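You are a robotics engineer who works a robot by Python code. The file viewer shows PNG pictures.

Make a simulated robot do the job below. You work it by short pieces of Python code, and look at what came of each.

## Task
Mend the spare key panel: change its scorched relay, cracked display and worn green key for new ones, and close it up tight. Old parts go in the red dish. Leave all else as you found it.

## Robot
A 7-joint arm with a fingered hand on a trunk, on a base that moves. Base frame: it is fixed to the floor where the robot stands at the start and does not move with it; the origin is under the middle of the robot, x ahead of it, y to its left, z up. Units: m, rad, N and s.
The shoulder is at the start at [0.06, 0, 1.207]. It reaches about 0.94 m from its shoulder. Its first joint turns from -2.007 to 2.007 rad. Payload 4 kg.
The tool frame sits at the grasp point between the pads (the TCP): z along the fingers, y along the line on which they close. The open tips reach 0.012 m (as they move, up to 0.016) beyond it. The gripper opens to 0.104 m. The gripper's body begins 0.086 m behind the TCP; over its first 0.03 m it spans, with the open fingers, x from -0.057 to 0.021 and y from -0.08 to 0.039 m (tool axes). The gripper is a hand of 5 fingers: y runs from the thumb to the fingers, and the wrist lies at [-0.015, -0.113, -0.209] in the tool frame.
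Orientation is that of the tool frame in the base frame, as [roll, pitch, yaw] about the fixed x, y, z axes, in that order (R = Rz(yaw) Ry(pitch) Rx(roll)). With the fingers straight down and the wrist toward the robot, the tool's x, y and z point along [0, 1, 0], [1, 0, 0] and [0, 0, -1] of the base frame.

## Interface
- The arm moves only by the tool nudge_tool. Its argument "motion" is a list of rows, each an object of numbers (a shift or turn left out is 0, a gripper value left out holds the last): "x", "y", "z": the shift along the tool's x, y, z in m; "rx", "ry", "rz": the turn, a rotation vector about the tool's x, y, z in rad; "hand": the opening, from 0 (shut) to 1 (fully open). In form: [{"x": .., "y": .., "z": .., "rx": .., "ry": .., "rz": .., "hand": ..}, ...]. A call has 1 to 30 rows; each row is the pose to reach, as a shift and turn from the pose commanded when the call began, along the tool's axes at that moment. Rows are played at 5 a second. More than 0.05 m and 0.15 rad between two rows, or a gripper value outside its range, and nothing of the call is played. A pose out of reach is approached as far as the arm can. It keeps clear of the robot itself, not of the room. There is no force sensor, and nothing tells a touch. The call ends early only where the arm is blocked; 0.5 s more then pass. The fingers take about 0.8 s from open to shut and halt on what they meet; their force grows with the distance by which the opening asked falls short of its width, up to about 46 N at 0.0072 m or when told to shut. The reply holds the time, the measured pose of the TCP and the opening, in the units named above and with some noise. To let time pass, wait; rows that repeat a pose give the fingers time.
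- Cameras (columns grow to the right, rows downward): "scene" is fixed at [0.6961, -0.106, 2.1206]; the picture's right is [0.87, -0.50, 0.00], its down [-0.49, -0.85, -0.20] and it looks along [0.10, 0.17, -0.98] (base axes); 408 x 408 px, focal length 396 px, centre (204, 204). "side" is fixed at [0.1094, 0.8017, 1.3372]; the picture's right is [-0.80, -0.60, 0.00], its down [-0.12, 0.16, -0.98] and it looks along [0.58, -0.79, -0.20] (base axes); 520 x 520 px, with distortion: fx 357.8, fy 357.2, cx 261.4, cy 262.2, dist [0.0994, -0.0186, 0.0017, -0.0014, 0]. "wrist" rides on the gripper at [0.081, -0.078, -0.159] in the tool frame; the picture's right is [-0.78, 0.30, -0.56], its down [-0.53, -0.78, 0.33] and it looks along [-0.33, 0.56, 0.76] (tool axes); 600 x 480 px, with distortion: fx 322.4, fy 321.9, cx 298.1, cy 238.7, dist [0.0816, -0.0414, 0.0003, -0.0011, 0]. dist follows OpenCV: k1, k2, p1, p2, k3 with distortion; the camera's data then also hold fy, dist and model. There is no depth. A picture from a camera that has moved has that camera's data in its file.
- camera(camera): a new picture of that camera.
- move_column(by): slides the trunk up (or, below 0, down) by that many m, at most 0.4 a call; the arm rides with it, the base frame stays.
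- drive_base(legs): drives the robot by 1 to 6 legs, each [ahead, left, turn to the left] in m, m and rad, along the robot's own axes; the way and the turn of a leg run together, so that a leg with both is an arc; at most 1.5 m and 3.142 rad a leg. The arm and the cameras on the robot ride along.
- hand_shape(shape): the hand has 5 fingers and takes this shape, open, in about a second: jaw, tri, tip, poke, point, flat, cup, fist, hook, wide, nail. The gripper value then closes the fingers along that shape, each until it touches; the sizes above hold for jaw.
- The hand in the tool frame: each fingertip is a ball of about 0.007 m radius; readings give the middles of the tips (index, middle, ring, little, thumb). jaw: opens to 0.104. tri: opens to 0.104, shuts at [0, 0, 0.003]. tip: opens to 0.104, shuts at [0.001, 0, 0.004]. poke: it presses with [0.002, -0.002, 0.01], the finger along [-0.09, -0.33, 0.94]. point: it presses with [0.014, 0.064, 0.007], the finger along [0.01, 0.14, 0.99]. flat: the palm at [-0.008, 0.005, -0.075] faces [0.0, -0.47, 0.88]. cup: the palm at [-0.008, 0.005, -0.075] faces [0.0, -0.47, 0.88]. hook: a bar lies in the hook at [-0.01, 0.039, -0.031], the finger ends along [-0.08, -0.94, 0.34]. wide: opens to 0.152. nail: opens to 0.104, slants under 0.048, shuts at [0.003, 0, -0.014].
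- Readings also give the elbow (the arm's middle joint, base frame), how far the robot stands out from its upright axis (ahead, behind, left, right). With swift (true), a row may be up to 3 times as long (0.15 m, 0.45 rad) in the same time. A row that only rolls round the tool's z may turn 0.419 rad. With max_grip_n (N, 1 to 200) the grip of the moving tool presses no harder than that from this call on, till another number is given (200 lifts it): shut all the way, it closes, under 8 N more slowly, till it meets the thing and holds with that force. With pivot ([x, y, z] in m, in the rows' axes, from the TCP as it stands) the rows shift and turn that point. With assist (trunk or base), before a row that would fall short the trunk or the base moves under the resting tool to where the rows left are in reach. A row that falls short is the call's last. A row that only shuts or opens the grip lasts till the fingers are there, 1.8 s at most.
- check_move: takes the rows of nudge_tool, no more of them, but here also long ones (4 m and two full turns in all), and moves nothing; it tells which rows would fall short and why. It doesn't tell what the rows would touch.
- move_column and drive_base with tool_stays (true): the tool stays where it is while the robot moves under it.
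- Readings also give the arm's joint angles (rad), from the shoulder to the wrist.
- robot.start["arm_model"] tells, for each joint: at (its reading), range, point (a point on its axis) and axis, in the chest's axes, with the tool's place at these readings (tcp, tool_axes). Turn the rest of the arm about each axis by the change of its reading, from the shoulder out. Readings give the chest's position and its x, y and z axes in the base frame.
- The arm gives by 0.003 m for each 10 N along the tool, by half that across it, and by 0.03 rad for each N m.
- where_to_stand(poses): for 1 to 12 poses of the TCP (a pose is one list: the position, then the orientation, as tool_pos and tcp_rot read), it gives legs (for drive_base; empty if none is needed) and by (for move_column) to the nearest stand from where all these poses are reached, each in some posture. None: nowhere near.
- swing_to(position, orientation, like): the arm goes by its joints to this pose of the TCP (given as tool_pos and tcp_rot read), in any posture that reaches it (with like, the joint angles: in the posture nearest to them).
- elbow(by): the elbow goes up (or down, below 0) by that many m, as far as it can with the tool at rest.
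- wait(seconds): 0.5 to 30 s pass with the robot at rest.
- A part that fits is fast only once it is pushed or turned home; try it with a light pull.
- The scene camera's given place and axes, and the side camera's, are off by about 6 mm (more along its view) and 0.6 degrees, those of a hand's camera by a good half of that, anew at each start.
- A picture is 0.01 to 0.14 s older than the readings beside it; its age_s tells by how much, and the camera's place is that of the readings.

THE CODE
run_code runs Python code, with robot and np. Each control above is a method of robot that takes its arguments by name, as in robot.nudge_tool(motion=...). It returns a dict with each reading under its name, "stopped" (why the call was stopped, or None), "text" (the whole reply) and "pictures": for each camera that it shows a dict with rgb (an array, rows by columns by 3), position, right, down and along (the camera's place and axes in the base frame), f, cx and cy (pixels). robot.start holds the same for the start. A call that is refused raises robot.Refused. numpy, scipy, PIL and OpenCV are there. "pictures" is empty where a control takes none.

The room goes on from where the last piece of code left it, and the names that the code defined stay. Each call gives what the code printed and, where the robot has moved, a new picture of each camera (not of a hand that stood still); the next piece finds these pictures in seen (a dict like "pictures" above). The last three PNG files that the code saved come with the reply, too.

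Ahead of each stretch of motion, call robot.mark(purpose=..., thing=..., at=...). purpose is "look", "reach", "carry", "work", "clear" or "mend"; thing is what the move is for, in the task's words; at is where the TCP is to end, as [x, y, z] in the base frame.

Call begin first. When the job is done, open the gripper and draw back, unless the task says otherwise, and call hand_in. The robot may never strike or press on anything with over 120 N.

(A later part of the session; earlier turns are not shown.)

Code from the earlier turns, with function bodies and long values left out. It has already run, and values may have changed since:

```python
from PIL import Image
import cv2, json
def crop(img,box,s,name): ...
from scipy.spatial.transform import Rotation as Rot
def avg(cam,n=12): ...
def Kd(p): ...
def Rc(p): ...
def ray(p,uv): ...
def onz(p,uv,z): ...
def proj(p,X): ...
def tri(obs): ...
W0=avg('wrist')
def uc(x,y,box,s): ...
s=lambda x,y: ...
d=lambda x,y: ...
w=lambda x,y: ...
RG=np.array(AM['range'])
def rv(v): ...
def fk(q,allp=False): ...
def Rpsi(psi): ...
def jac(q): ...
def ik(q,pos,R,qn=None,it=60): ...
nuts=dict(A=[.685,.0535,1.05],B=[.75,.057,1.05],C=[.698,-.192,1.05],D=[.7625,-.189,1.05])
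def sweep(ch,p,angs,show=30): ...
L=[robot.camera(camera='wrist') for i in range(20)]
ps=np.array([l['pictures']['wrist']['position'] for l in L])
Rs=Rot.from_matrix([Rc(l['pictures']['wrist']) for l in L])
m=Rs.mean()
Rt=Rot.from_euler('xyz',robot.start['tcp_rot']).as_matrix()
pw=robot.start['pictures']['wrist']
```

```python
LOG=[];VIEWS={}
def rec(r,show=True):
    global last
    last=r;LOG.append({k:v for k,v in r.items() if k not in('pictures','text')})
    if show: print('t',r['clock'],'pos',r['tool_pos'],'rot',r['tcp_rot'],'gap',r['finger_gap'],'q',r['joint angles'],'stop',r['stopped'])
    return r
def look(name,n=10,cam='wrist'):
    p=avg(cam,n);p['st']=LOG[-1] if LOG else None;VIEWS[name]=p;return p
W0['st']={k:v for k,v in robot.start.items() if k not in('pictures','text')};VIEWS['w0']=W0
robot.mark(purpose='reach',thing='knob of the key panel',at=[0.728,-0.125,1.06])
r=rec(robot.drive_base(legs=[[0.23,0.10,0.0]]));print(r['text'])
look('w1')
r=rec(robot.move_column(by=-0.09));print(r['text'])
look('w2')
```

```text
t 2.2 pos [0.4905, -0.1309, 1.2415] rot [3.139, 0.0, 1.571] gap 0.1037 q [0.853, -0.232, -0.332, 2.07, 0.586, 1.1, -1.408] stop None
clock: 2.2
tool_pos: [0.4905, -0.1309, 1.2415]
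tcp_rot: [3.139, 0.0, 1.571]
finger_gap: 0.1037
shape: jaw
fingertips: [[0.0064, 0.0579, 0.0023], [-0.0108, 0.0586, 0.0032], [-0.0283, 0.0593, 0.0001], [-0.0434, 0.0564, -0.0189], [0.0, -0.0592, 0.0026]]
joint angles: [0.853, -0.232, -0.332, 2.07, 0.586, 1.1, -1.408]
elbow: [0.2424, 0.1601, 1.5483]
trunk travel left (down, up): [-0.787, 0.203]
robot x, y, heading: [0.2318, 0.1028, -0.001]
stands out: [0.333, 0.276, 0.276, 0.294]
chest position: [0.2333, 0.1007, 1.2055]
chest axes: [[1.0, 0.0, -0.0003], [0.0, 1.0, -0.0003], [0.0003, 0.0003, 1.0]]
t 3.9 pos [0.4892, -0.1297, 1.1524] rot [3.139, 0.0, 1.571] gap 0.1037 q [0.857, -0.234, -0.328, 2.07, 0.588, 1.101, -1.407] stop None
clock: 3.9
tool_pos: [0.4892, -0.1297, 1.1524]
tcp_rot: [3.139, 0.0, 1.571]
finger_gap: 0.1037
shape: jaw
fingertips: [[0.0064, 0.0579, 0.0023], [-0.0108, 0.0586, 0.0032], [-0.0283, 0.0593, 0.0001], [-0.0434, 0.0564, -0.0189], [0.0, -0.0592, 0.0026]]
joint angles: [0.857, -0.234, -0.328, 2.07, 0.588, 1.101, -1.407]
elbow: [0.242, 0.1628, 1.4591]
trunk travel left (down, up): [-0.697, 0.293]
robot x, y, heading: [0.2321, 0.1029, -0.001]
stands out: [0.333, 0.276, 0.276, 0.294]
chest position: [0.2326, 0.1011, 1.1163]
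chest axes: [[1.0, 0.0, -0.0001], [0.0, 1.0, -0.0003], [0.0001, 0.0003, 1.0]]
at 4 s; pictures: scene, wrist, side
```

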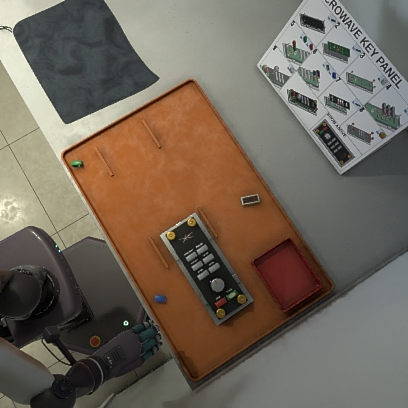

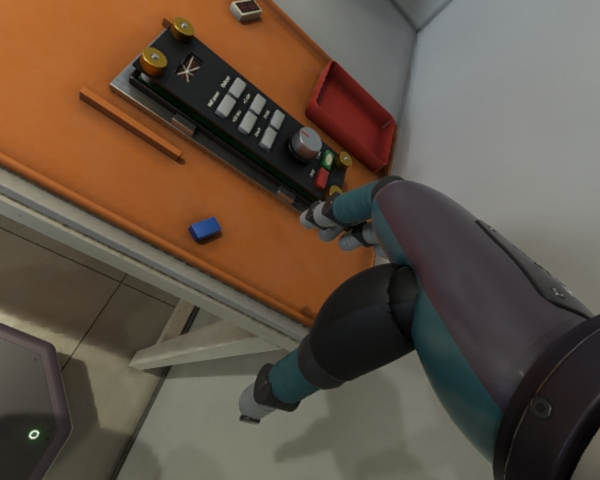

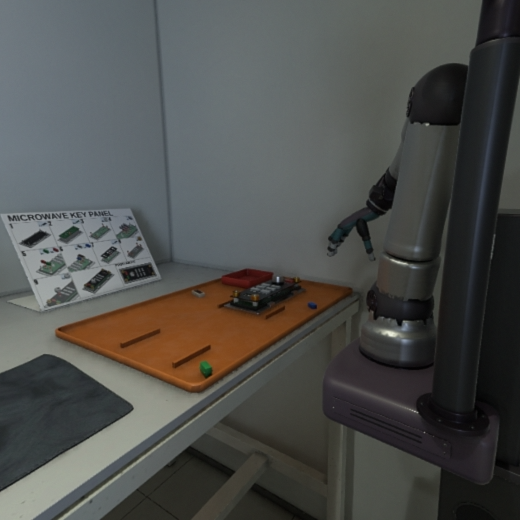

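```python
for k in ('w0','w1','w2'):
    p=VIEWS[k];st=p['st'];Rt=Rot.from_euler('xyz',st['tcp_rot']).as_matrix()
    print(k,Rt.T@(p['position']-st['tool_pos']),p['position'], (Rt.T@Rc(p))[:,2])
    T=fk(np.array(st['joint angles']));print('  fk',np.array(st['chest axes']).T@T[:3,3]+st['chest position'],st['tool_pos'])
crop(VIEWS['w2']['rgb'],(100,0,280,140),6,'a.png')
crop(VIEWS['w2']['rgb'],(170,90,390,260),5,'b.png')
Image.fromarray(VIEWS['w1']['rgb']).resize((1200,960),Image.LANCZOS).save('c.png')
```

```text
w0 [ 0.0803 -0.0786 -0.1598] [ 0.1781 -0.1527  1.4024] [-0.3349  0.5533  0.7626]
  fk [ 0.2567 -0.233   1.2418] [0.2571, -0.233, 1.2428]
w1 [ 0.0787 -0.0789 -0.1602] [ 0.4112 -0.0522  1.4015] [-0.334   0.5538  0.7627]
  fk [ 0.4893 -0.132   1.2405] [0.4905, -0.1309, 1.2415]
w2 [ 0.0779 -0.0771 -0.1588] [ 0.4117 -0.0518  1.311 ] [-0.3341  0.5552  0.7618]
  fk [ 0.4889 -0.1312  1.1522] [0.4892, -0.1297, 1.1524]
at 4 s; pictures: a.png, b.png, c.png
```

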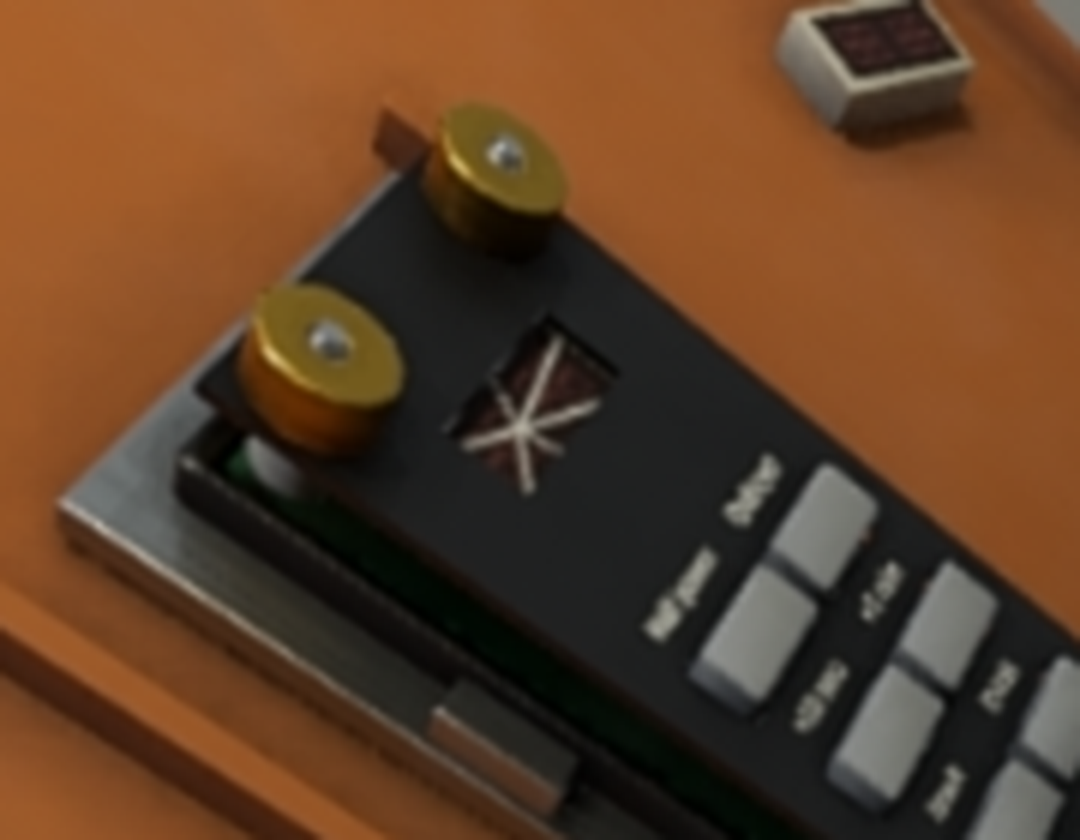

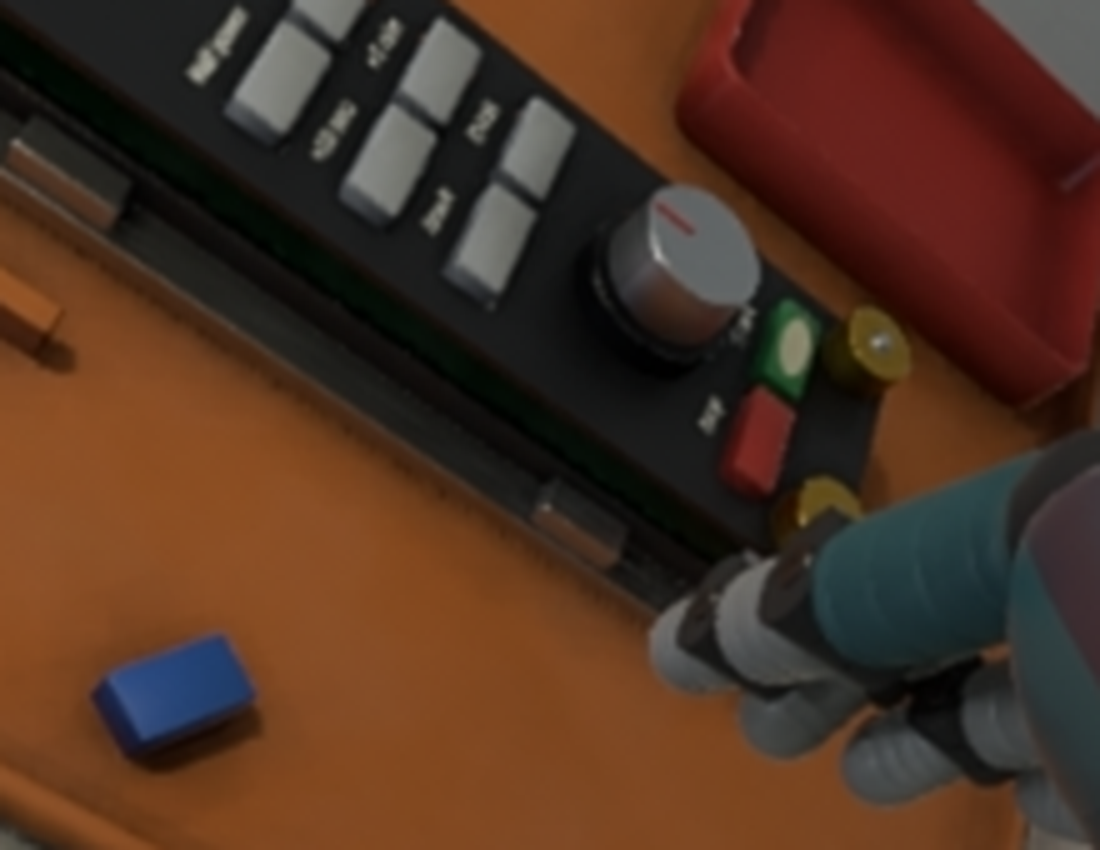

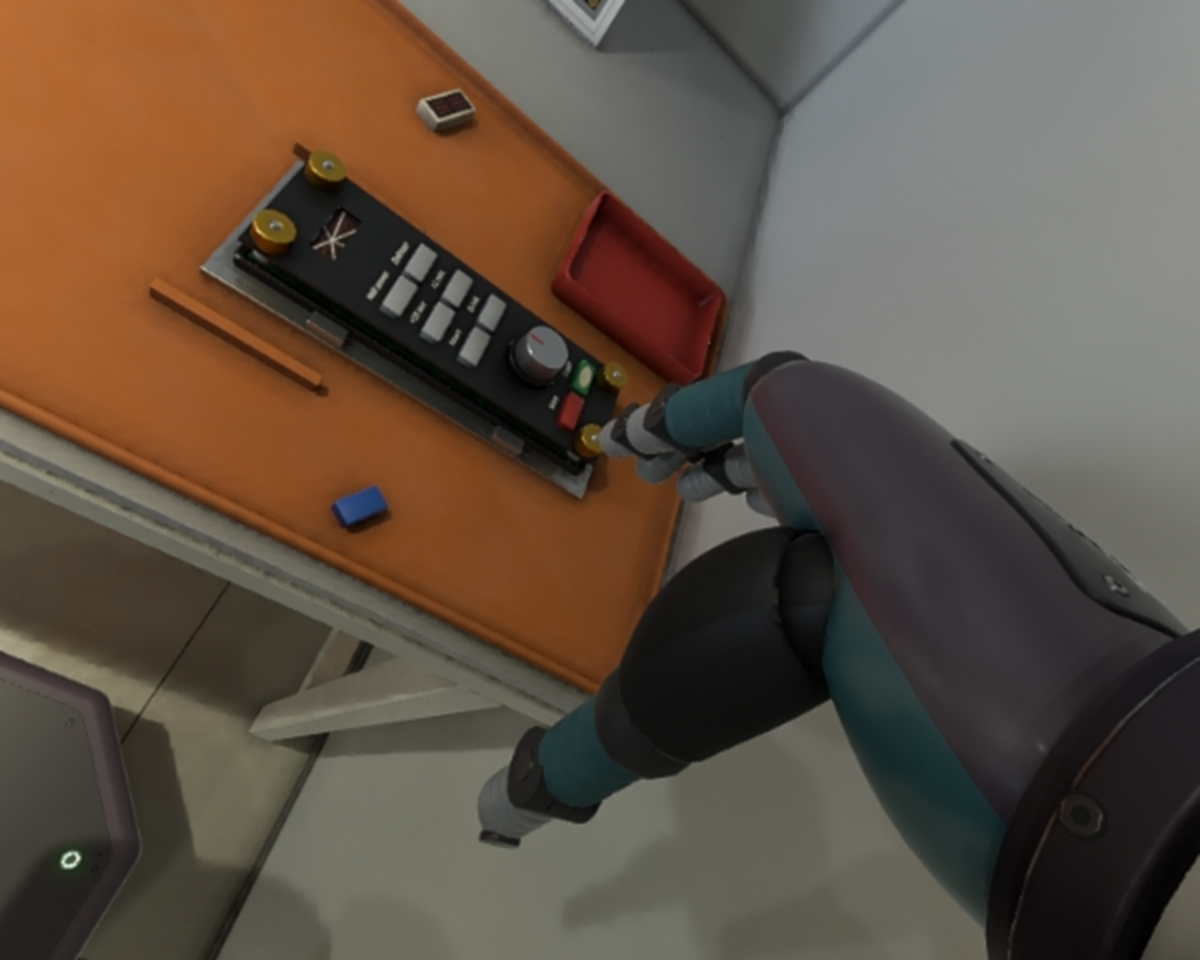

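```python
from scipy.spatial.transform import Slerp
Rm0=Rot.from_matrix([Rot.from_euler('xyz',VIEWS[k]['st']['tcp_rot']).as_matrix().T@Rc(VIEWS[k]) for k in ('w0','w1','w2')]).mean().as_matrix()
m0=np.array([0.081,-0.078,-0.159])
def ortho(M):
    u,_,vt=np.linalg.svd(M);return u@vt
def toolpose(p):
    R=ortho(Rc(p))@Rm0.T;return np.array(p['position'])-R@m0,R
def meas():
    return toolpose(robot.camera(camera='wrist')['pictures']['wrist'])
def psi_of(R): return np.degrees(np.arctan2(R[1,0],R[0,0]))
def Rd(a): return Rpsi(np.radians(a))
CMD=dict(p=meas()[0].copy(),R=Rd(90),h=1.0)
print(CMD)
def mkrows(poses):
    rows=[]
    for p,R,h in poses:
        d=CMD['R'].T@(p-CMD['p']);w=Rot.from_matrix(CMD['R'].T@R).as_rotvec()
        row=dict(x=float(d[0]),y=float(d[1]),z=float(d[2]),rx=float(w[0]),ry=float(w[1]),rz=float(w[2]))
        if h is not None: row['hand']=float(h)
        rows.append(row)
    return rows
def path(wps,start=None):
    # wps: (pos|None, psi|R|None, hand|None, step_m[, step_rad]); straight pieces
    p0,R0,h0=start or (CMD['p'],CMD['R'],CMD['h']);out=[]
    for wp in wps:
        p,a,h=wp[:3];sm=wp[3] if len(wp)>3 else 0.04;sr=wp[4] if len(wp)>4 else 0.14
        p=p0 if p is None else np.array(p,float);R=R0 if a is None else (Rd(a) if np.isscalar(a) else a)
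        w=Rot.from_matrix(R0.T@R).as_rotvec()
        n=max(1,int(np.ceil(max(np.linalg.norm(p-p0)/sm,np.linalg.norm(w)/sr)-1e-6)))
        for i in range(1,n+1):
            t=i/n;out.append((p0+(p-p0)*t,R0@rv(w*t),None if h is None else h0+(h-h0)*t))
        p0,R0=p,R
        if h is not None:h0=h
    return out
def play(poses,show=True,**kw):
    for i in range(0,len(poses),30):
        part=poses[i:i+30]
        r=rec(robot.nudge_tool(motion=mkrows(part),**kw),False)
        CMD['p'],CMD['R']=part[-1][0].copy(),part[-1][1].copy()
        for _,_,h in part:
            if h is not None:CMD['h']=h
        mp,mR=meas();LOG[-1]['cmd']=(CMD['p'].copy(),CMD['R'].copy());LOG[-1]['meas']=(mp,mR)
        if show or r['stopped']:
            print('t',r['clock'],'cmd',CMD['p'],round(psi_of(CMD['R']),1),'| err mm',np.round((mp-CMD['p'])*1e3,1),'mrad',np.round(Rot.from_matrix(mR@CMD['R'].T).as_rotvec()*1e3,1),'| read-meas',np.round((r['tool_pos']-mp)*1e3,1),'gap',r['finger_gap'],'q',r['joint angles'],'stop',r['stopped'])
        if r['stopped']:
            print(r['text']);raise RuntimeError('stopped')
    return r
def go(*wps,**kw): return play(path(wps),**kw)
def chk(*wps):
    print(robot.check_move(motion=mkrows(path(wps)))['text'])
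r=rec(robot.hand_shape(shape='tri'));print(r['fingertips'])
look('w3')
chk(([0.62,-0.07,1.14],55,0.7))
go(([0.62,-0.07,1.14],55,0.7))
look('w4');print(last['text'])
```

```text
{'p': array([ 0.4904, -0.1328,  1.1523]), 'R': array([[ 0.,  1.,  0.],
       [ 1., -0., -0.],
       [ 0.,  0., -1.]]), 'h': 1.0}
t 4.8 pos [0.4889, -0.1306, 1.1518] rot [3.139, 0.0, 1.571] gap 0.102 q [0.857, -0.232, -0.328, 2.072, 0.588, 1.1, -1.408] stop None
[[0.0076, 0.0582, 0.0032], [-0.0093, 0.0585, 0.0042], [-0.025, -0.0078, -0.0524], [-0.0362, -0.0086, -0.0567], [0.0, -0.0592, 0.0026]]
every row is in reach
fingertips at the last pose, as now bent (base frame): [[0.671, -0.096, 1.136], [0.662, -0.11, 1.135], [0.598, -0.085, 1.193], [0.591, -0.093, 1.196], [0.571, -0.035, 1.138]]
t 7.1 cmd [ 0.62 -0.07  1.14] 55.0 | err mm [-1.8 -0.  -0.1] mrad [-1.  -5.1  0.8] | read-meas [-0.4  1.8 -0.8] gap 0.0755 q [0.998, -0.264, 0.426, 2.122, 0.126, 0.614, -0.016] stop None
clock: 7.1
tool_pos: [0.6178, -0.0682, 1.1391]
tcp_rot: [3.14, -0.003, 0.963]
finger_gap: 0.0755
shape: tri
fingertips: [[0.0083, 0.0446, 0.0039], [-0.0075, 0.0426, 0.0036], [-0.0251, -0.007, -0.0546], [-0.0356, -0.0078, -0.0619], [0.0001, -0.0437, 0.0026]]
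joint angles: [0.998, -0.264, 0.426, 2.122, 0.126, 0.614, -0.016]
elbow: [0.2438, 0.1784, 1.4555]
joints allow a turn about the tool's z of: [1.222, -3.491]
trunk travel left (down, up): [-0.697, 0.293]
robot x, y, heading: [0.232, 0.1029, -0.001]
stands out: [0.444, 0.276, 0.276, 0.276]
chest position: [0.2328, 0.1013, 1.1164]
chest axes: [[1.0, 0.0001, -0.0004], [-0.0001, 1.0, -0.0005], [0.0004, 0.0005, 1.0]]
at 7 s; pictures: scene, wrist, side
```

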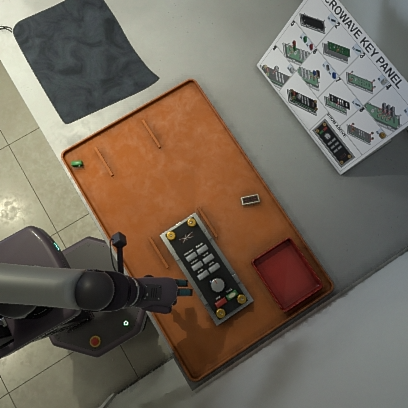

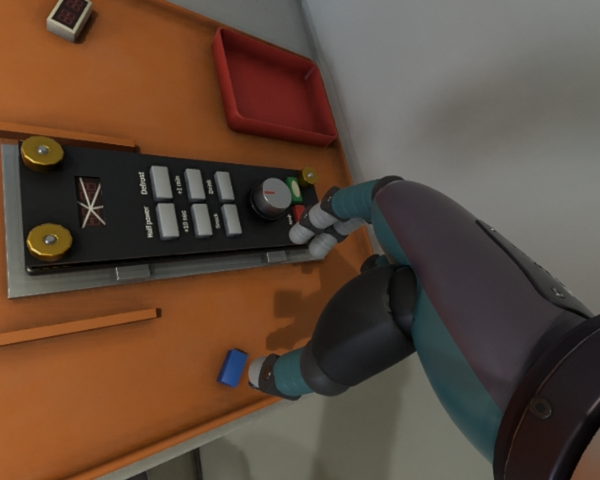

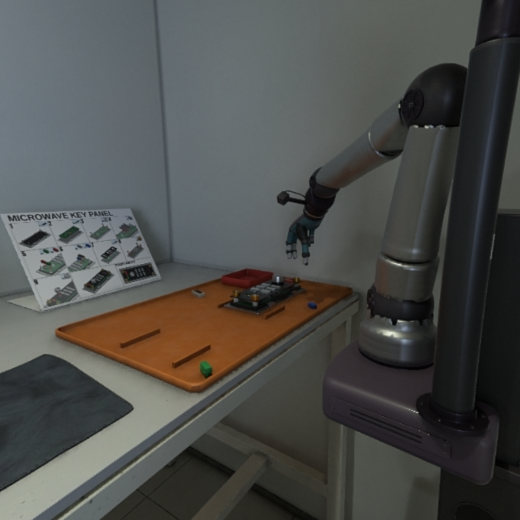

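```python
go(([0.727,-0.115,1.125],3,0.58))
look('w5');print(last['text'])
Image.fromarray(VIEWS['w4']['rgb']).crop((0,110,360,310)).resize((1440,800),Image.LANCZOS).save('a.png')
Image.fromarray(VIEWS['w5']['rgb']).resize((1500,1200),Image.LANCZOS).save('b.png')
```

```text
t 9.6 cmd [ 0.727 -0.115  1.125] 3.0 | err mm [-0.5 -1.8  0.1] mrad [-6.5  5.4 -0.5] | read-meas [-0.2  1.7 -0.4] gap 0.061 q [0.965, 0.401, 0.93, 1.644, -1.007, 1.319, 1.74] stop None
clock: 9.6
tool_pos: [0.7263, -0.1151, 1.1247]
tcp_rot: [3.141, 0.005, 0.051]
finger_gap: 0.061
shape: tri
fingertips: [[0.0086, 0.0363, 0.0039], [-0.0099, 0.037, 0.0037], [-0.0251, -0.007, -0.0546], [-0.0375, -0.0072, -0.0614], [0.0005, -0.0377, 0.0031]]
joint angles: [0.965, 0.401, 0.93, 1.644, -1.007, 1.319, 1.74]
elbow: [0.3699, -0.0122, 1.4382]
joints allow a turn about the tool's z of: [1.396, -3.491]
trunk travel left (down, up): [-0.697, 0.293]
robot x, y, heading: [0.232, 0.1029, -0.001]
stands out: [0.521, 0.276, 0.276, 0.285]
chest position: [0.2355, 0.1003, 1.1168]
chest axes: [[1.0, 0.0001, -0.0011], [-0.0001, 1.0, 0.0], [0.0011, 0.0, 1.0]]
at 10 s; pictures: scene, wrist, side, a.png, b.png
```

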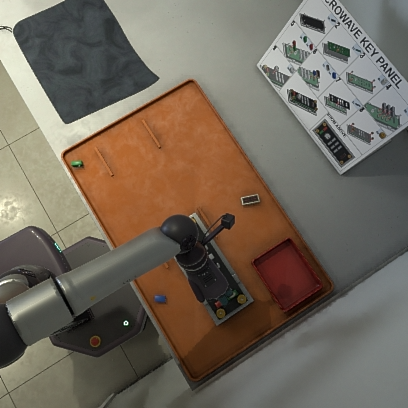

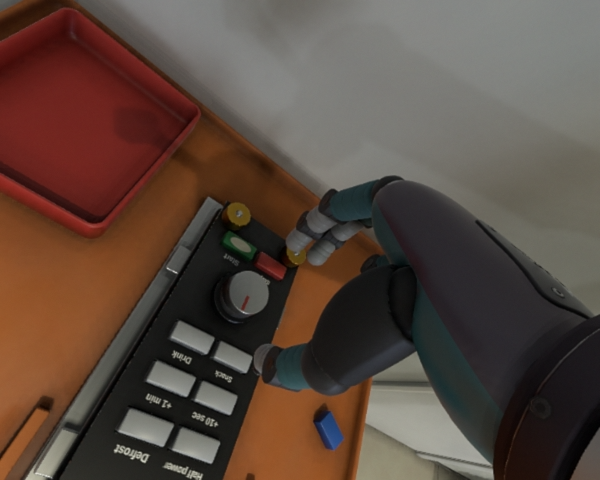

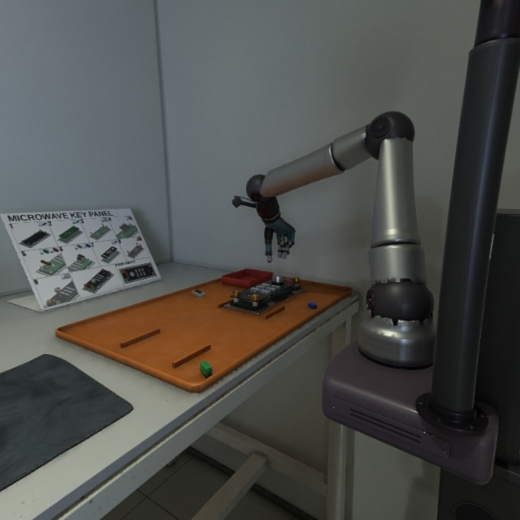

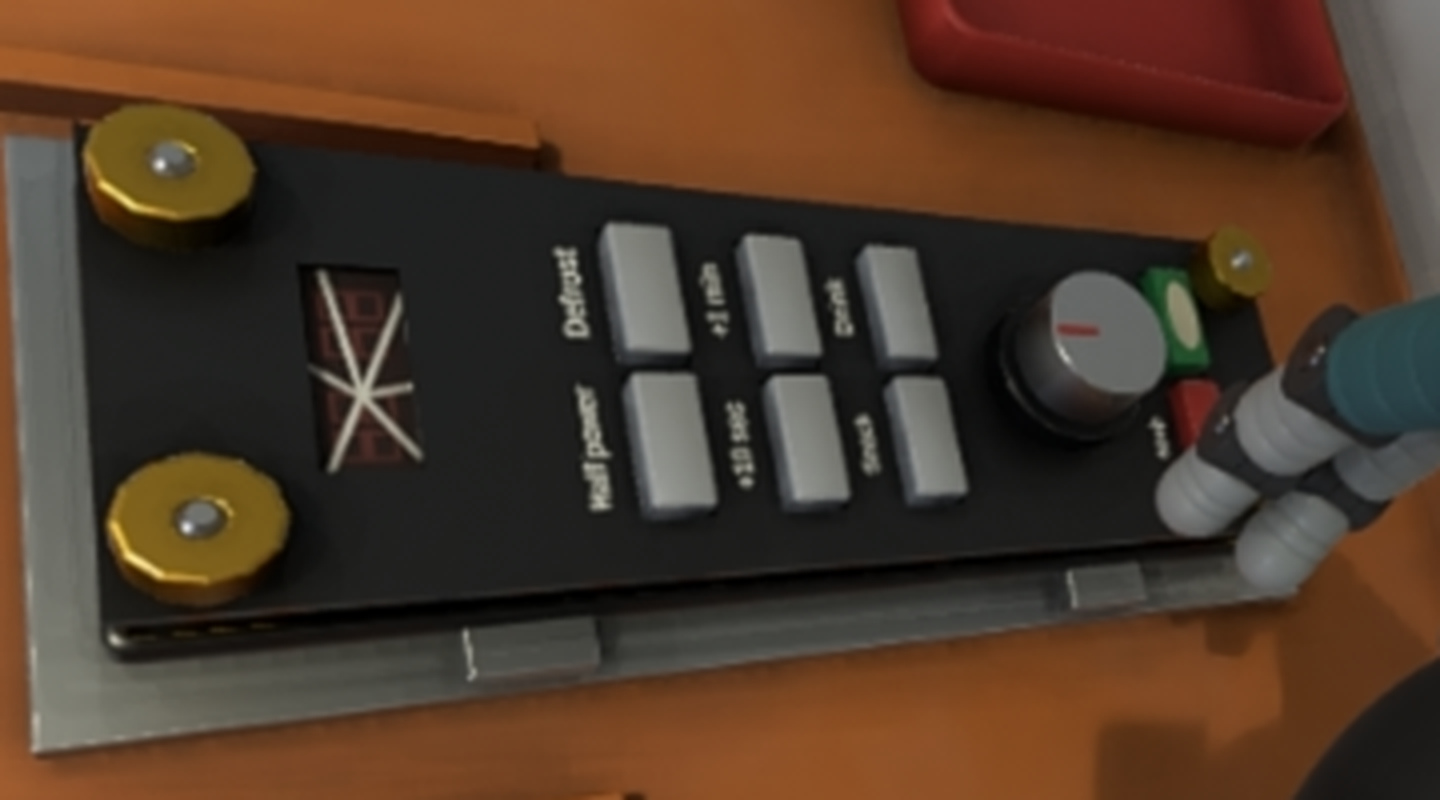

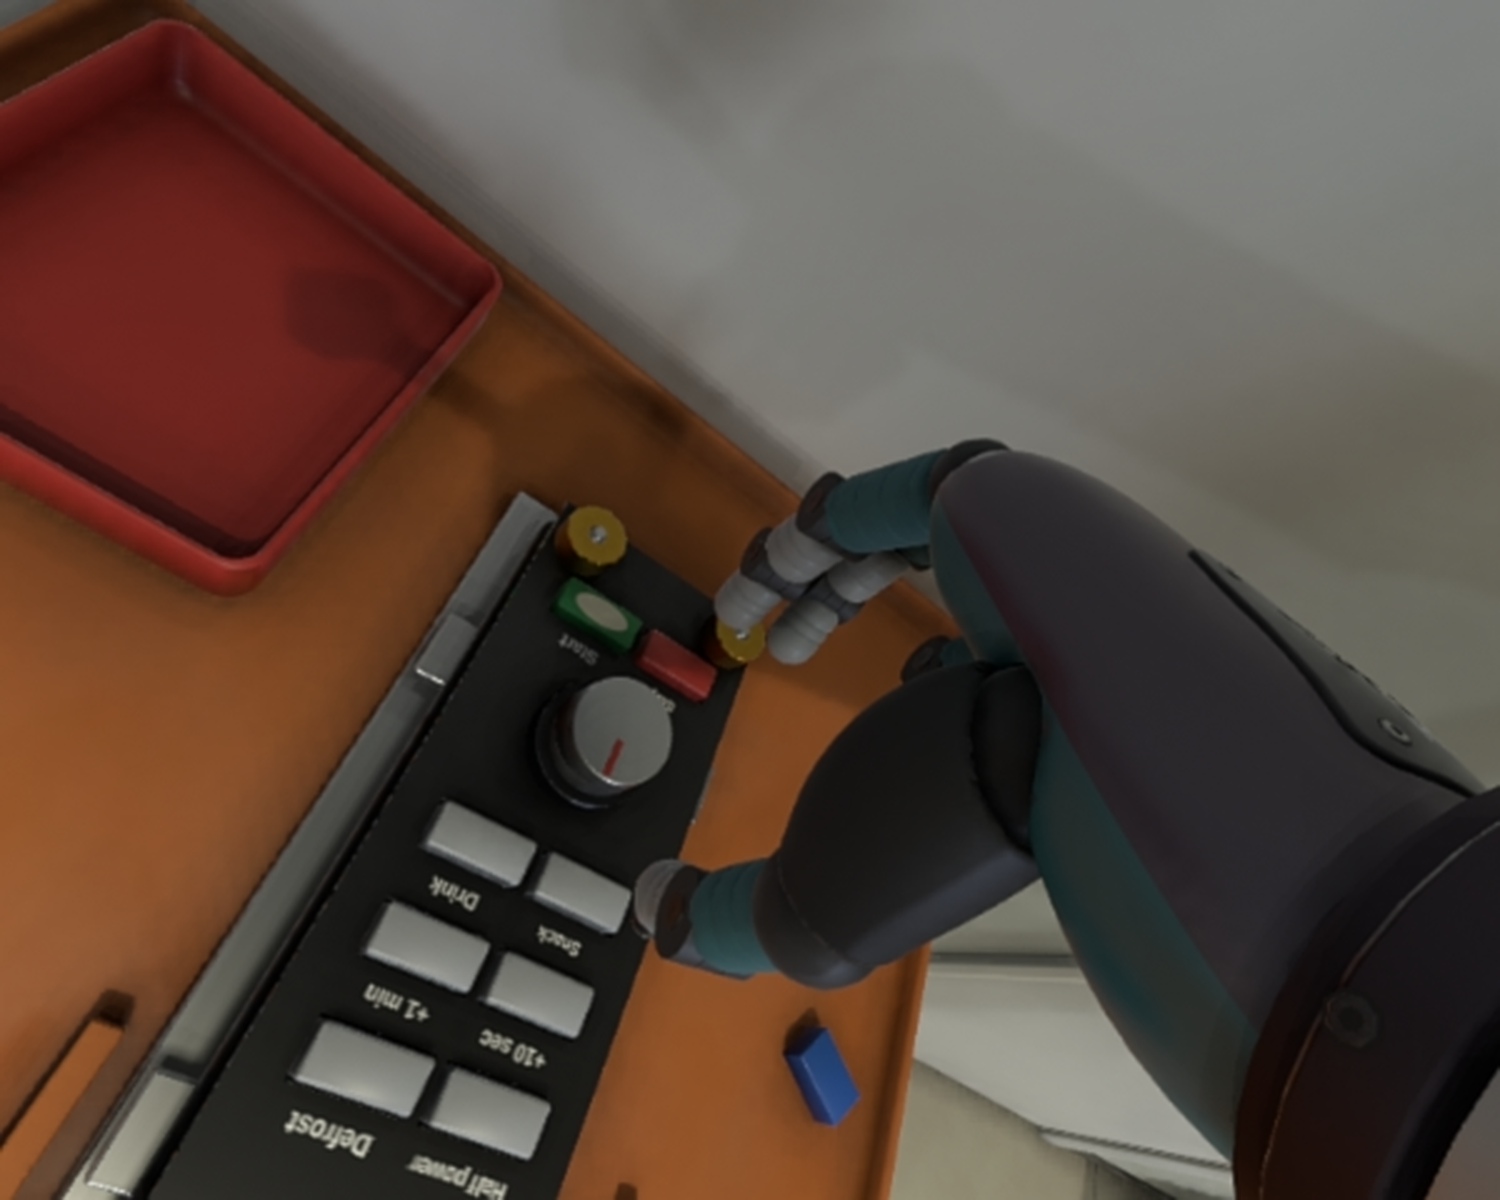

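```python
from scipy.optimize import least_squares
MC=np.zeros(6)   # mount correction in the tool frame: shift, rotvec
def cal(p,mc=None):
    if p['rgb'].shape[1]!=600: return p
    mc=MC if mc is None else mc
    tp,R=toolpose(p);q=dict(p);q['position']=tp+R@(m0+mc[:3]);M=R@rv(mc[3:])@Rm0
    q['right'],q['down'],q['along']=M.T;return q
def orthoimg(p,c,z,half,res,ang=0.):
    # top view: columns along +x (turned by ang), rows along -y
    hx,hy=(half,half) if np.isscalar(half) else half
    nx,ny=int(round(hx/res)),int(round(hy/res))
    u,v=np.meshgrid(np.arange(-nx,nx+1)*res,-np.arange(-ny,ny+1)*res)
    ca,sa=np.cos(ang),np.sin(ang)
    X=np.stack([c[0]+ca*u-sa*v,c[1]+sa*u+ca*v,np.full(u.shape,z)],-1).reshape(-1,3)
    uv=fproj(p,X).reshape(u.shape+(2,)).astype(np.float32)
    return cv2.remap(p.get('f32',p['rgb']).astype(np.float32),uv[...,0],uv[...,1],cv2.INTER_CUBIC)
def fproj(p,X):
    c=(np.atleast_2d(X)-p['position'])@Rc(p);zz=np.maximum(c[:,2],1e-3);x=c[:,0]/zz;y=c[:,1]/zz
    k1,k2,p1,p2,_=p.get('dist',np.zeros(5));r2=np.minimum(x*x+y*y,2.0);s=1+k1*r2+k2*r2*r2
    xd=x*s+2*p1*x*y+p2*(r2+2*x*x);yd=y*s+p1*(r2+2*y*y)+2*p2*x*y
    return np.stack([p['f']*xd+p['cx'],p.get('fy',p['f'])*yd+p['cy']],-1)
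def u8(a,g=1.): return np.clip(255*(np.clip(a,0,255)/255)**(1/g),0,255).astype(np.uint8)
def save(a,name,g=1.): Image.fromarray(u8(a,g)).save(name)
ims=[orthoimg(cal(VIEWS[k]),(0.725,-0.07),1.038,(0.07,0.17),0.0004) for k in ('w1','w2','w4','w5')]
save(np.hstack(ims),'a.png',1.4)
for k in VIEWS: print(k,toolpose(VIEWS[k])[0])
```

```text
w0 [ 0.2564 -0.2338  1.2436]
w1 [ 0.4896 -0.1331  1.2426]
w2 [ 0.4904 -0.1328  1.1523]
w3 [ 0.4903 -0.1329  1.1512]
w4 [ 0.6182 -0.07    1.1399]
w5 [ 0.7265 -0.1168  1.1251]
at 10 s; pictures: a.png
```

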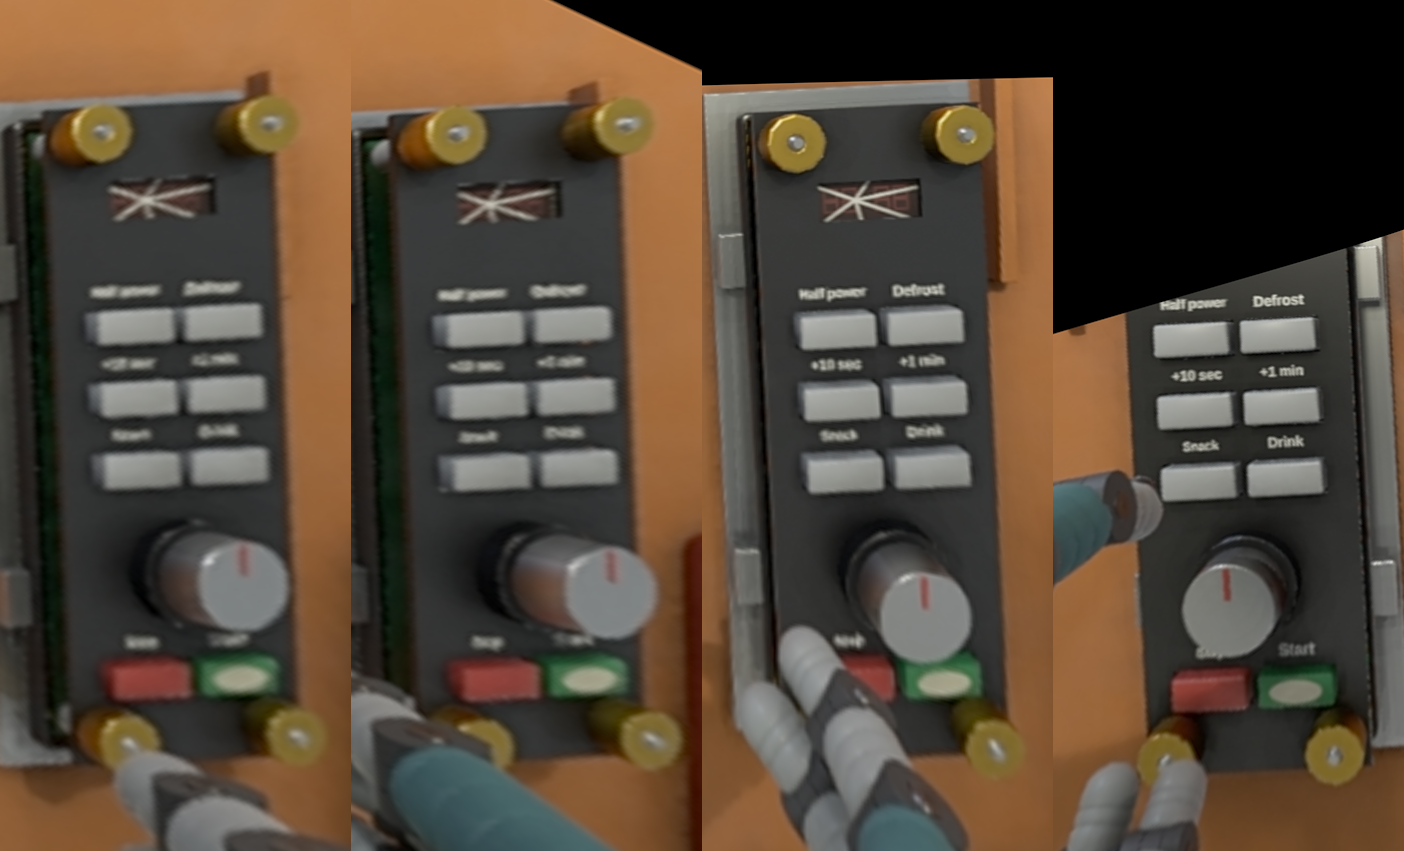

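```python
def o2w(px,py,c,half,res):
    hx,hy=(half,half) if np.isscalar(half) else half
    return np.array([c[0]+(px-round(hx/res))*res,c[1]-(py-round(hy/res))*res])
def lift(p,X,z):
    o=p['position'];return o+(X-o)*(z-o[2])/(X[2]-o[2])
FE={}
def addf(name,view,X,z,half):
    p=cal(VIEWS[view]);FE[name]=dict(ref=view,uv=fproj(p,np.array(X))[0],X=lift(p,np.array(X),z),half=half,obs={})
f4=lambda x,y:np.r_[o2w(x-702,y,(0.725,-0.07),(0.07,0.17),0.0004),1.038]
for n,(x,y) in dict(half=(832,293),defr=(918,289),s10=(836,364),m1=(921,360),snack=(838,435),drink=(925,431)).items(): addf(n,'w4',f4(x,y),1.038,(0.015,0.0045))
addf('crack','w4',f4(857,201),1.034,(0.010,0.005))
addf('ptr','w4',f4(925,593),1.066,(0.007,0.008))
addf('ell','w4',f4(943,683),1.043,(0.012,0.005))
def ncc(a,b):
    r=cv2.matchTemplate(a.astype(np.float32),b.astype(np.float32),cv2.TM_CCOEFF_NORMED)
    _,mx,_,(x,y)=cv2.minMaxLoc(r)
    if not(0<x<r.shape[1]-1 and 0<y<r.shape[0]-1): return None,0
    sx=(r[y,x-1]-r[y,x+1])/(2*(r[y,x-1]-2*mx+r[y,x+1])-1e-9);sy=(r[y-1,x]-r[y+1,x])/(2*(r[y-1,x]-2*mx+r[y+1,x])-1e-9)
    return np.array([x+sx-(r.shape[1]-1)/2,y+sy-(r.shape[0]-1)/2]),mx
def track(f,v,srch=0.006,res=0.0002,thr=0.75):
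    pr=cal(VIEWS[f['ref']]);p=cal(VIEWS[v]);z=f['X'][2];Xr=onz(pr,f['uv'],z)
    uv=fproj(p,f['X'])[0];H,W=p['rgb'].shape[:2]
    if not(8<uv[0]<W-8 and 8<uv[1]<H-8):return None
    h=np.array(f['half']);bl=lambda im:cv2.GaussianBlur(im,(0,0),2.5)
    a=bl(orthoimg(p,f['X'],z,tuple(h+srch),res));b=bl(orthoimg(pr,Xr,z,tuple(h),res))
    d,mx=ncc(a,b)
    if d is None or mx<thr:return None
    return fproj(p,f['X']+np.array([d[0]*res,-d[1]*res,0]))[0],mx
def trackall(views,names=None,**kw):
    for n,f in FE.items():
        if names and n not in names:continue
        f['obs'][f['ref']]=f['uv']
        for v in views:
            if v==f['ref']:continue
            t=track(f,v,**kw)
            if t is None:f['obs'].pop(v,None)
            else:f['obs'][v]=t[0]
def BA(sp=0.0003,sr=0.0005,verbose=True,tips=None):
    global MC
    names=[n for n in FE if len(FE[n]['obs'])>1];views=sorted({v for n in names for v in FE[n]['obs']})
    TP={v:toolpose(VIEWS[v]) for v in views}
    def cams(x):
        o={}
        for i,v in enumerate(views):
            tp,R=TP[v];e=x[6+6*i:12+6*i];R2=rv(e[3:])@R;q={k:VIEWS[v][k] for k in('f','fy','cx','cy','dist')}
            q['position']=tp+e[:3]+R2@(m0+x[:3]);q['right'],q['down'],q['along']=(R2@rv(x[3:6])@Rm0).T;o[v]=q
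        return o
    nb=6+6*len(views)
    def res(x,det=False):
        C=cams(x);r=[x[:3]/0.003,x[3:6]/0.006,(x[6:nb].reshape(-1,6)/np.r_[[sp]*3,[sr]*3]).ravel()];D={}
        Xs=x[nb:].reshape(-1,3)
        for v in views:
            idx=[i for i,n in enumerate(names) if v in FE[n]['obs']]
            e=fproj(C[v],Xs[idx])-np.array([FE[names[i]]['obs'][v] for i in idx]);r.append(e.ravel()/0.25);D[v]=(e,[names[i] for i in idx])
        if tips:
            q={k:W0[k] for k in('f','fy','cx','cy','dist')};q['position']=m0+x[:3];q['right'],q['down'],q['along']=(rv(x[3:6])@Rm0).T
            e=fproj(q,np.array([t[0] for t in tips]))-np.array([t[1] for t in tips]);r.append(e.ravel()/1.0);D['tips']=(e,[])
        return D if det else np.concatenate(r)
    x0=np.r_[MC,np.zeros(6*len(views)),np.concatenate([FE[n]['X'] for n in names])]
    s=least_squares(res,x0,x_scale=1e-3,loss='soft_l1');x=s.x;MC=x[:6].copy()
    for i,n in enumerate(names):FE[n]['X']=x[nb+3*i:nb+3*i+3]
    if verbose:
        cov=np.linalg.inv(s.jac.T@s.jac)
        print('cost',s.cost,'MC',MC*1e3,'sd',np.sqrt(np.diag(cov))[:6]*1e3)
        D=res(x,True)
        for i,v in enumerate(views):print(v,len(D[v][0]),'rms',round(float(np.sqrt((D[v][0]**2).mean())),2),'pose err',np.round(x[6+6*i:12+6*i]*1e3,2))
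        if tips:print('tips',np.round(D['tips'][0],1).tolist())
        for n in names:print(n,FE[n]['X'],len(FE[n]['obs']))
# relay top
X=onz(VIEWS['w4'],(234.5,367),1.018);addf('relay','w4',X,1.018,(0.016,0.014))
vs=['w0','w1','w2','w3','w4','w5']
for it in range(3):
    trackall(vs,srch=0.008 if it==0 else 0.003);BA(verbose=it==2)
```

```text
cost 11.006999775980693 MC [ -0.1103  -1.8179  -0.03     2.5934 -10.2424  -2.5721] sd [1.3567 0.8997 2.9977 1.6596 3.4229 2.0881]
w0 6 rms 0.07 pose err [-0.06  0.   -0.09 -0.05  0.15  0.04]
w1 9 rms 0.11 pose err [-0.02  0.02 -0.13 -0.03  0.1   0.04]
w2 9 rms 0.11 pose err [-0.06  0.06  0.    0.01  0.01  0.03]
w3 9 rms 0.1 pose err [ 0.11 -0.06  0.61  0.08 -0.26 -0.13]
w4 9 rms 0.07 pose err [ 0.02 -0.07  0.07 -0.06 -0.01  0.09]
w5 8 rms 0.16 pose err [ 0.01  0.04 -0.16  0.03  0.   -0.05]
half [ 0.7056 -0.0191  1.0323] 6
defr [ 0.7407 -0.0172  1.0321] 5
s10 [ 0.7074 -0.0482  1.0323] 6
m1 [ 0.742  -0.0463  1.0322] 6
snack [ 0.7085 -0.0772  1.0323] 6
drink [ 0.7438 -0.0754  1.0323] 6
crack [0.7178 0.0181 1.0276] 4
ptr [ 0.7296 -0.1232  1.0593] 5
ell [ 0.749  -0.1744  1.0376] 6
at 10 s; pictures: none, as the robot has not moved
```

```python
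def toolcam(mc=None):
    mc=MC if mc is None else mc
    q={k:W0[k] for k in('f','fy','cx','cy','dist')};q['position']=m0+mc[:3];q['right'],q['down'],q['along']=(rv(mc[3:6])@Rm0).T;return q
def ball(q,c,r):
    v=np.array(c)-q['position'];D=np.linalg.norm(v);v/=D;a=np.cross(v,[0,0,1.]);a/=np.linalg.norm(a);b=np.cross(v,a)
    t=np.linspace(0,2*np.pi,48);return fproj(q,c+r*(np.outer(np.cos(t),a)+np.outer(np.sin(t),b)))
def zoom(p,c,hw,s,curves=(),g=1.3,hh=None):
    hh=hw if hh is None else hh
    x0,y0=int(round(c[0]))-hw,int(round(c[1]))-hh
    M=np.array([[s,0,s*(.5-x0)-.5],[0,s,s*(.5-y0)-.5]],float)
    im=u8(cv2.warpAffine(p.get('f32',p['rgb']).astype(np.float32),M,(int(2*hw*s),int(2*hh*s)),flags=cv2.INTER_CUBIC),g).copy()
    for cu in curves:
        col=(0,255,0)
        if isinstance(cu,tuple):cu,col=cu
        pts=(np.atleast_2d(cu)@M[:,:2].T+M[:,2])
        if len(pts)==1:cv2.drawMarker(im,tuple(np.round(pts[0]).astype(int)),col,cv2.MARKER_CROSS,12,1)
        else:cv2.polylines(im,[np.round(pts*16).astype(np.int32)],False,col,1,cv2.LINE_AA,4)
    return im
rowsI=[]
for k in('w3','w4','w5'):
    p=VIEWS[k];q=toolcam();tips=np.array(p['st']['fingertips']);r_=[]
    for i in(0,1,4):
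        c=fproj(q,tips[i])[0];r_.append(zoom(p,c,22,9,[ball(q,tips[i],0.007),c[None]]));print(k,i,c)
    rowsI.append(np.hstack(r_))
Image.fromarray(np.vstack(rowsI)).save('a.png')
```

```text
w3 0 [307.394 216.827]
w3 1 [324.6056 230.2799]
w3 4 [252.1781 400.6799]
w4 0 [300.2644 231.5341]
w4 1 [317.3071 246.1793]
w4 4 [263.5381 368.4755]
w5 0 [296.1865 240.8936]
w5 1 [317.6653 254.5986]
w5 4 [266.5918 356.7367]
at 10 s; pictures: a.png
```

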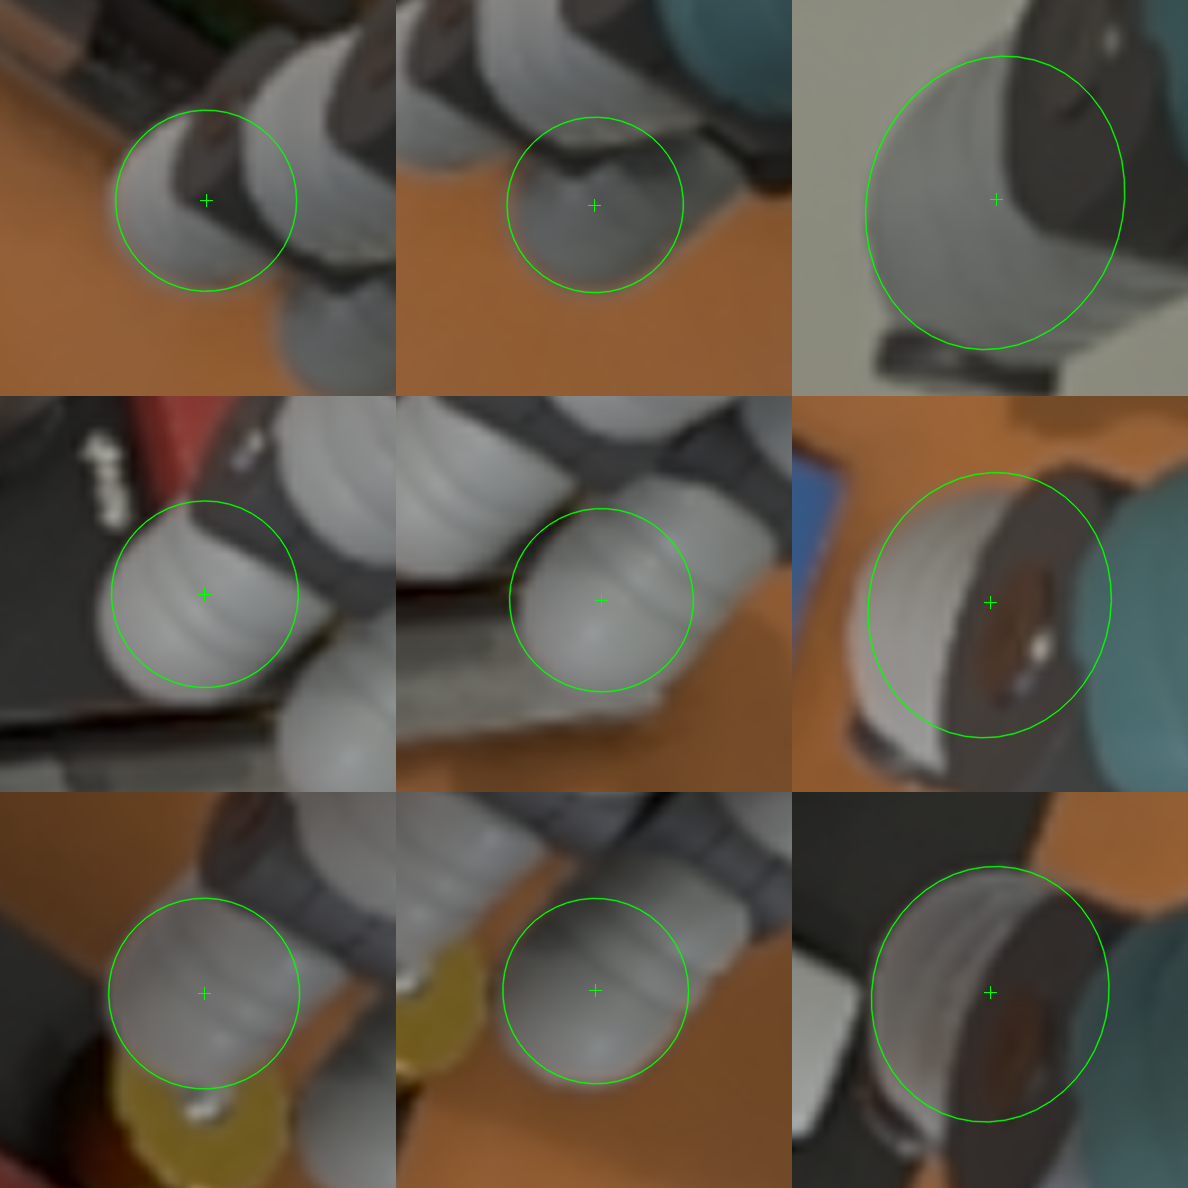

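```python
TIPS=[]
offs={'w3':[(-3,2),(0,0),(0,10)],'w4':[(-14,16),(10,8),(-18,18)],'w5':[(0,0),(-3,3),(0,5)]}
for k,o in offs.items():
    tips=np.array(VIEWS[k]['st']['fingertips'])
    for i,oo in zip((0,1,4),o): TIPS.append((tips[i],fproj(toolcam(),tips[i])[0]+np.array(oo)/9))
BA(sp=0.0004,tips=TIPS)
from scipy.ndimage import map_coordinates, gaussian_filter
def circ(c,r,n=48,a0=0,a1=2*np.pi):
    t=np.linspace(a0,a1,n);return np.array(c)+r*np.stack([np.cos(t),np.sin(t),0*t],1)
def rect(c,lx,ly,ang,n=12,inset=0.0):
    ca,sa=np.cos(ang),np.sin(ang);cs=np.array([[1,1],[-1,1],[-1,-1],[1,-1],[1,1]])*[lx/2,ly/2];o=[]
    for a,b in zip(cs[:-1],cs[1:]):
        for t in np.linspace(inset,1-inset,n):q=a+(b-a)*t;o.append([c[0]+ca*q[0]-sa*q[1],c[1]+sa*q[0]+ca*q[1],c[2]])
    return np.array(o)
def edgefit(model,x0,views,free=None,rng=(2.5,1.5,1.2),minG=3.,verbose=True,masks=None):
    # model(x)-> list of 3D polylines
    x=np.array(x0,float);free=list(range(len(x))) if free is None else free
    C={v:cal(VIEWS[v]) for v in views}
    for R_ in rng:
        obs=[]
        for v in views:
            p=C[v];img=p['f32'];H,W=img.shape[:2]
            for ci,cu in enumerate(model(x)):
                uv=fproj(p,cu);t=np.gradient(uv,axis=0);t/=np.linalg.norm(t,axis=1)[:,None]+1e-9;nr=np.stack([-t[:,1],t[:,0]],1)
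                ss=np.arange(-R_-.5,R_+.51,0.125);pts=uv[:,None,:]+ss[None,:,None]*nr[:,None,:]
                prof=np.stack([map_coordinates(img[...,c],[pts[...,1],pts[...,0]],order=3,prefilter=False,mode='nearest') for c in range(3)],-1)
                g=np.linalg.norm(prof[:,8:]-prof[:,:-8],axis=2);sg=ss[4:-4];k=g.argmax(1)
                ok=(k>0)&(k<len(sg)-1)&(g.max(1)>minG)&(uv[:,0]>3)&(uv[:,0]<W-3)&(uv[:,1]>3)&(uv[:,1]<H-3)
                if masks: ok&=masks(v,ci,cu,uv)
                obs.append((v,ci,ok,uv+sg[k][:,None]*nr,nr))
        def res(y):
            xx=x.copy();xx[free]=y;M=model(xx)
            return np.concatenate([(((fproj(C[v],M[ci])-t)*nr).sum(1))[ok] for v,ci,ok,t,nr in obs])
        s=least_squares(res,x[free],x_scale=1e-3,loss='cauchy',f_scale=0.35);x[free]=s.x
    if verbose:print('fit',x,'n',len(s.fun),'med',round(float(np.median(np.abs(s.fun))),2))
    return x
def show(views,curves,c,hw=30,s=6,name='a.png',g=1.4,cols=4):
    ims=[]
    for v in views:
        p=cal(VIEWS[v]);ims.append(zoom(p,fproj(p,np.array(c))[0],hw,s,[(fproj(p,cu[0]),cu[1]) if isinstance(cu,tuple) else fproj(p,cu) for cu in curves],g))
    if name is None:return np.hstack(ims)
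    while len(ims)%cols and len(ims)>cols:ims.append(ims[0]*0)
    Image.fromarray(np.vstack([np.hstack(ims[i:i+cols]) for i in range(0,len(ims),cols)])).save(name)
cm=lambda x:[circ(x[:3],x[3])]
vs=['w1','w2','w4','w5']
pz=FE['ptr']['X']
KN=edgefit(cm,[pz[0]+0.0004,pz[1]-0.008,pz[2],0.017],vs,rng=(4,2.5,1.5,1.2))
R1=[show(vs,cm(KN),KN[:3],name=None)]
NUT={}
for n,v,uv,vv in [('A','w4',(49.5,240.5),vs[:3]),('B','w4',(42.5,150),vs[:3]),('D','w5',(238.5,214),vs)]:
    X=onz(cal(VIEWS[v]),uv,1.046)
    NUT[n]=edgefit(cm,[*X,0.012],vv,rng=(4,2.5,1.5,1.2));R1.append(show(vs,cm(NUT[n]),NUT[n][:3],name=None))
Image.fromarray(np.vstack(R1)).save('a.png')
```

```text
cost 14.363353201108099 MC [ -0.1669  -1.2164   0.0971   2.6363 -10.1064  -1.7585] sd [0.6915 0.5354 0.8629 1.8472 3.4091 1.9703]
w0 6 rms 0.07 pose err [-0.06  0.13 -0.08  0.01  0.08  0.12]
w1 9 rms 0.11 pose err [-0.01 -0.05 -0.23 -0.06  0.08  0.01]
w2 9 rms 0.11 pose err [-0.07 -0.    0.03 -0.01 -0.01 -0.02]
w3 9 rms 0.1 pose err [ 0.08 -0.14  0.71  0.06 -0.17 -0.13]
w4 9 rms 0.07 pose err [-0.01 -0.1   0.1  -0.05 -0.    0.09]
w5 8 rms 0.15 pose err [ 0.07  0.17 -0.23  0.05 -0.01 -0.06]
tips [[0.1, 0.2], [-0.2, 0.4], [-0.4, 0.0], [1.3, -1.4], [-1.3, -0.5], [1.7, -1.0], [-0.3, 0.5], [0.1, 0.1], [-0.3, 0.4]]
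half [ 0.7059 -0.0195  1.0326] 6
defr [ 0.7409 -0.0176  1.0324] 5
s10 [ 0.7076 -0.0485  1.0325] 6
m1 [ 0.7422 -0.0467  1.0324] 6
snack [ 0.7087 -0.0775  1.0326] 6
drink [ 0.744  -0.0757  1.0325] 6
crack [0.718  0.0177 1.0278] 4
ptr [ 0.7297 -0.1235  1.0595] 5
ell [ 0.749  -0.1746  1.0378] 6
fit [ 0.7295 -0.1325  1.0595  0.0167] n 188 med 0.19
fit [0.6873 0.0417 1.0436 0.0112] n 138 med 0.2
fit [0.7529 0.0453 1.0432 0.0112] n 136 med 0.19
fit [ 0.766  -0.1956  1.0439  0.0113] n 190 med 0.27
at 10 s; pictures: a.png
```

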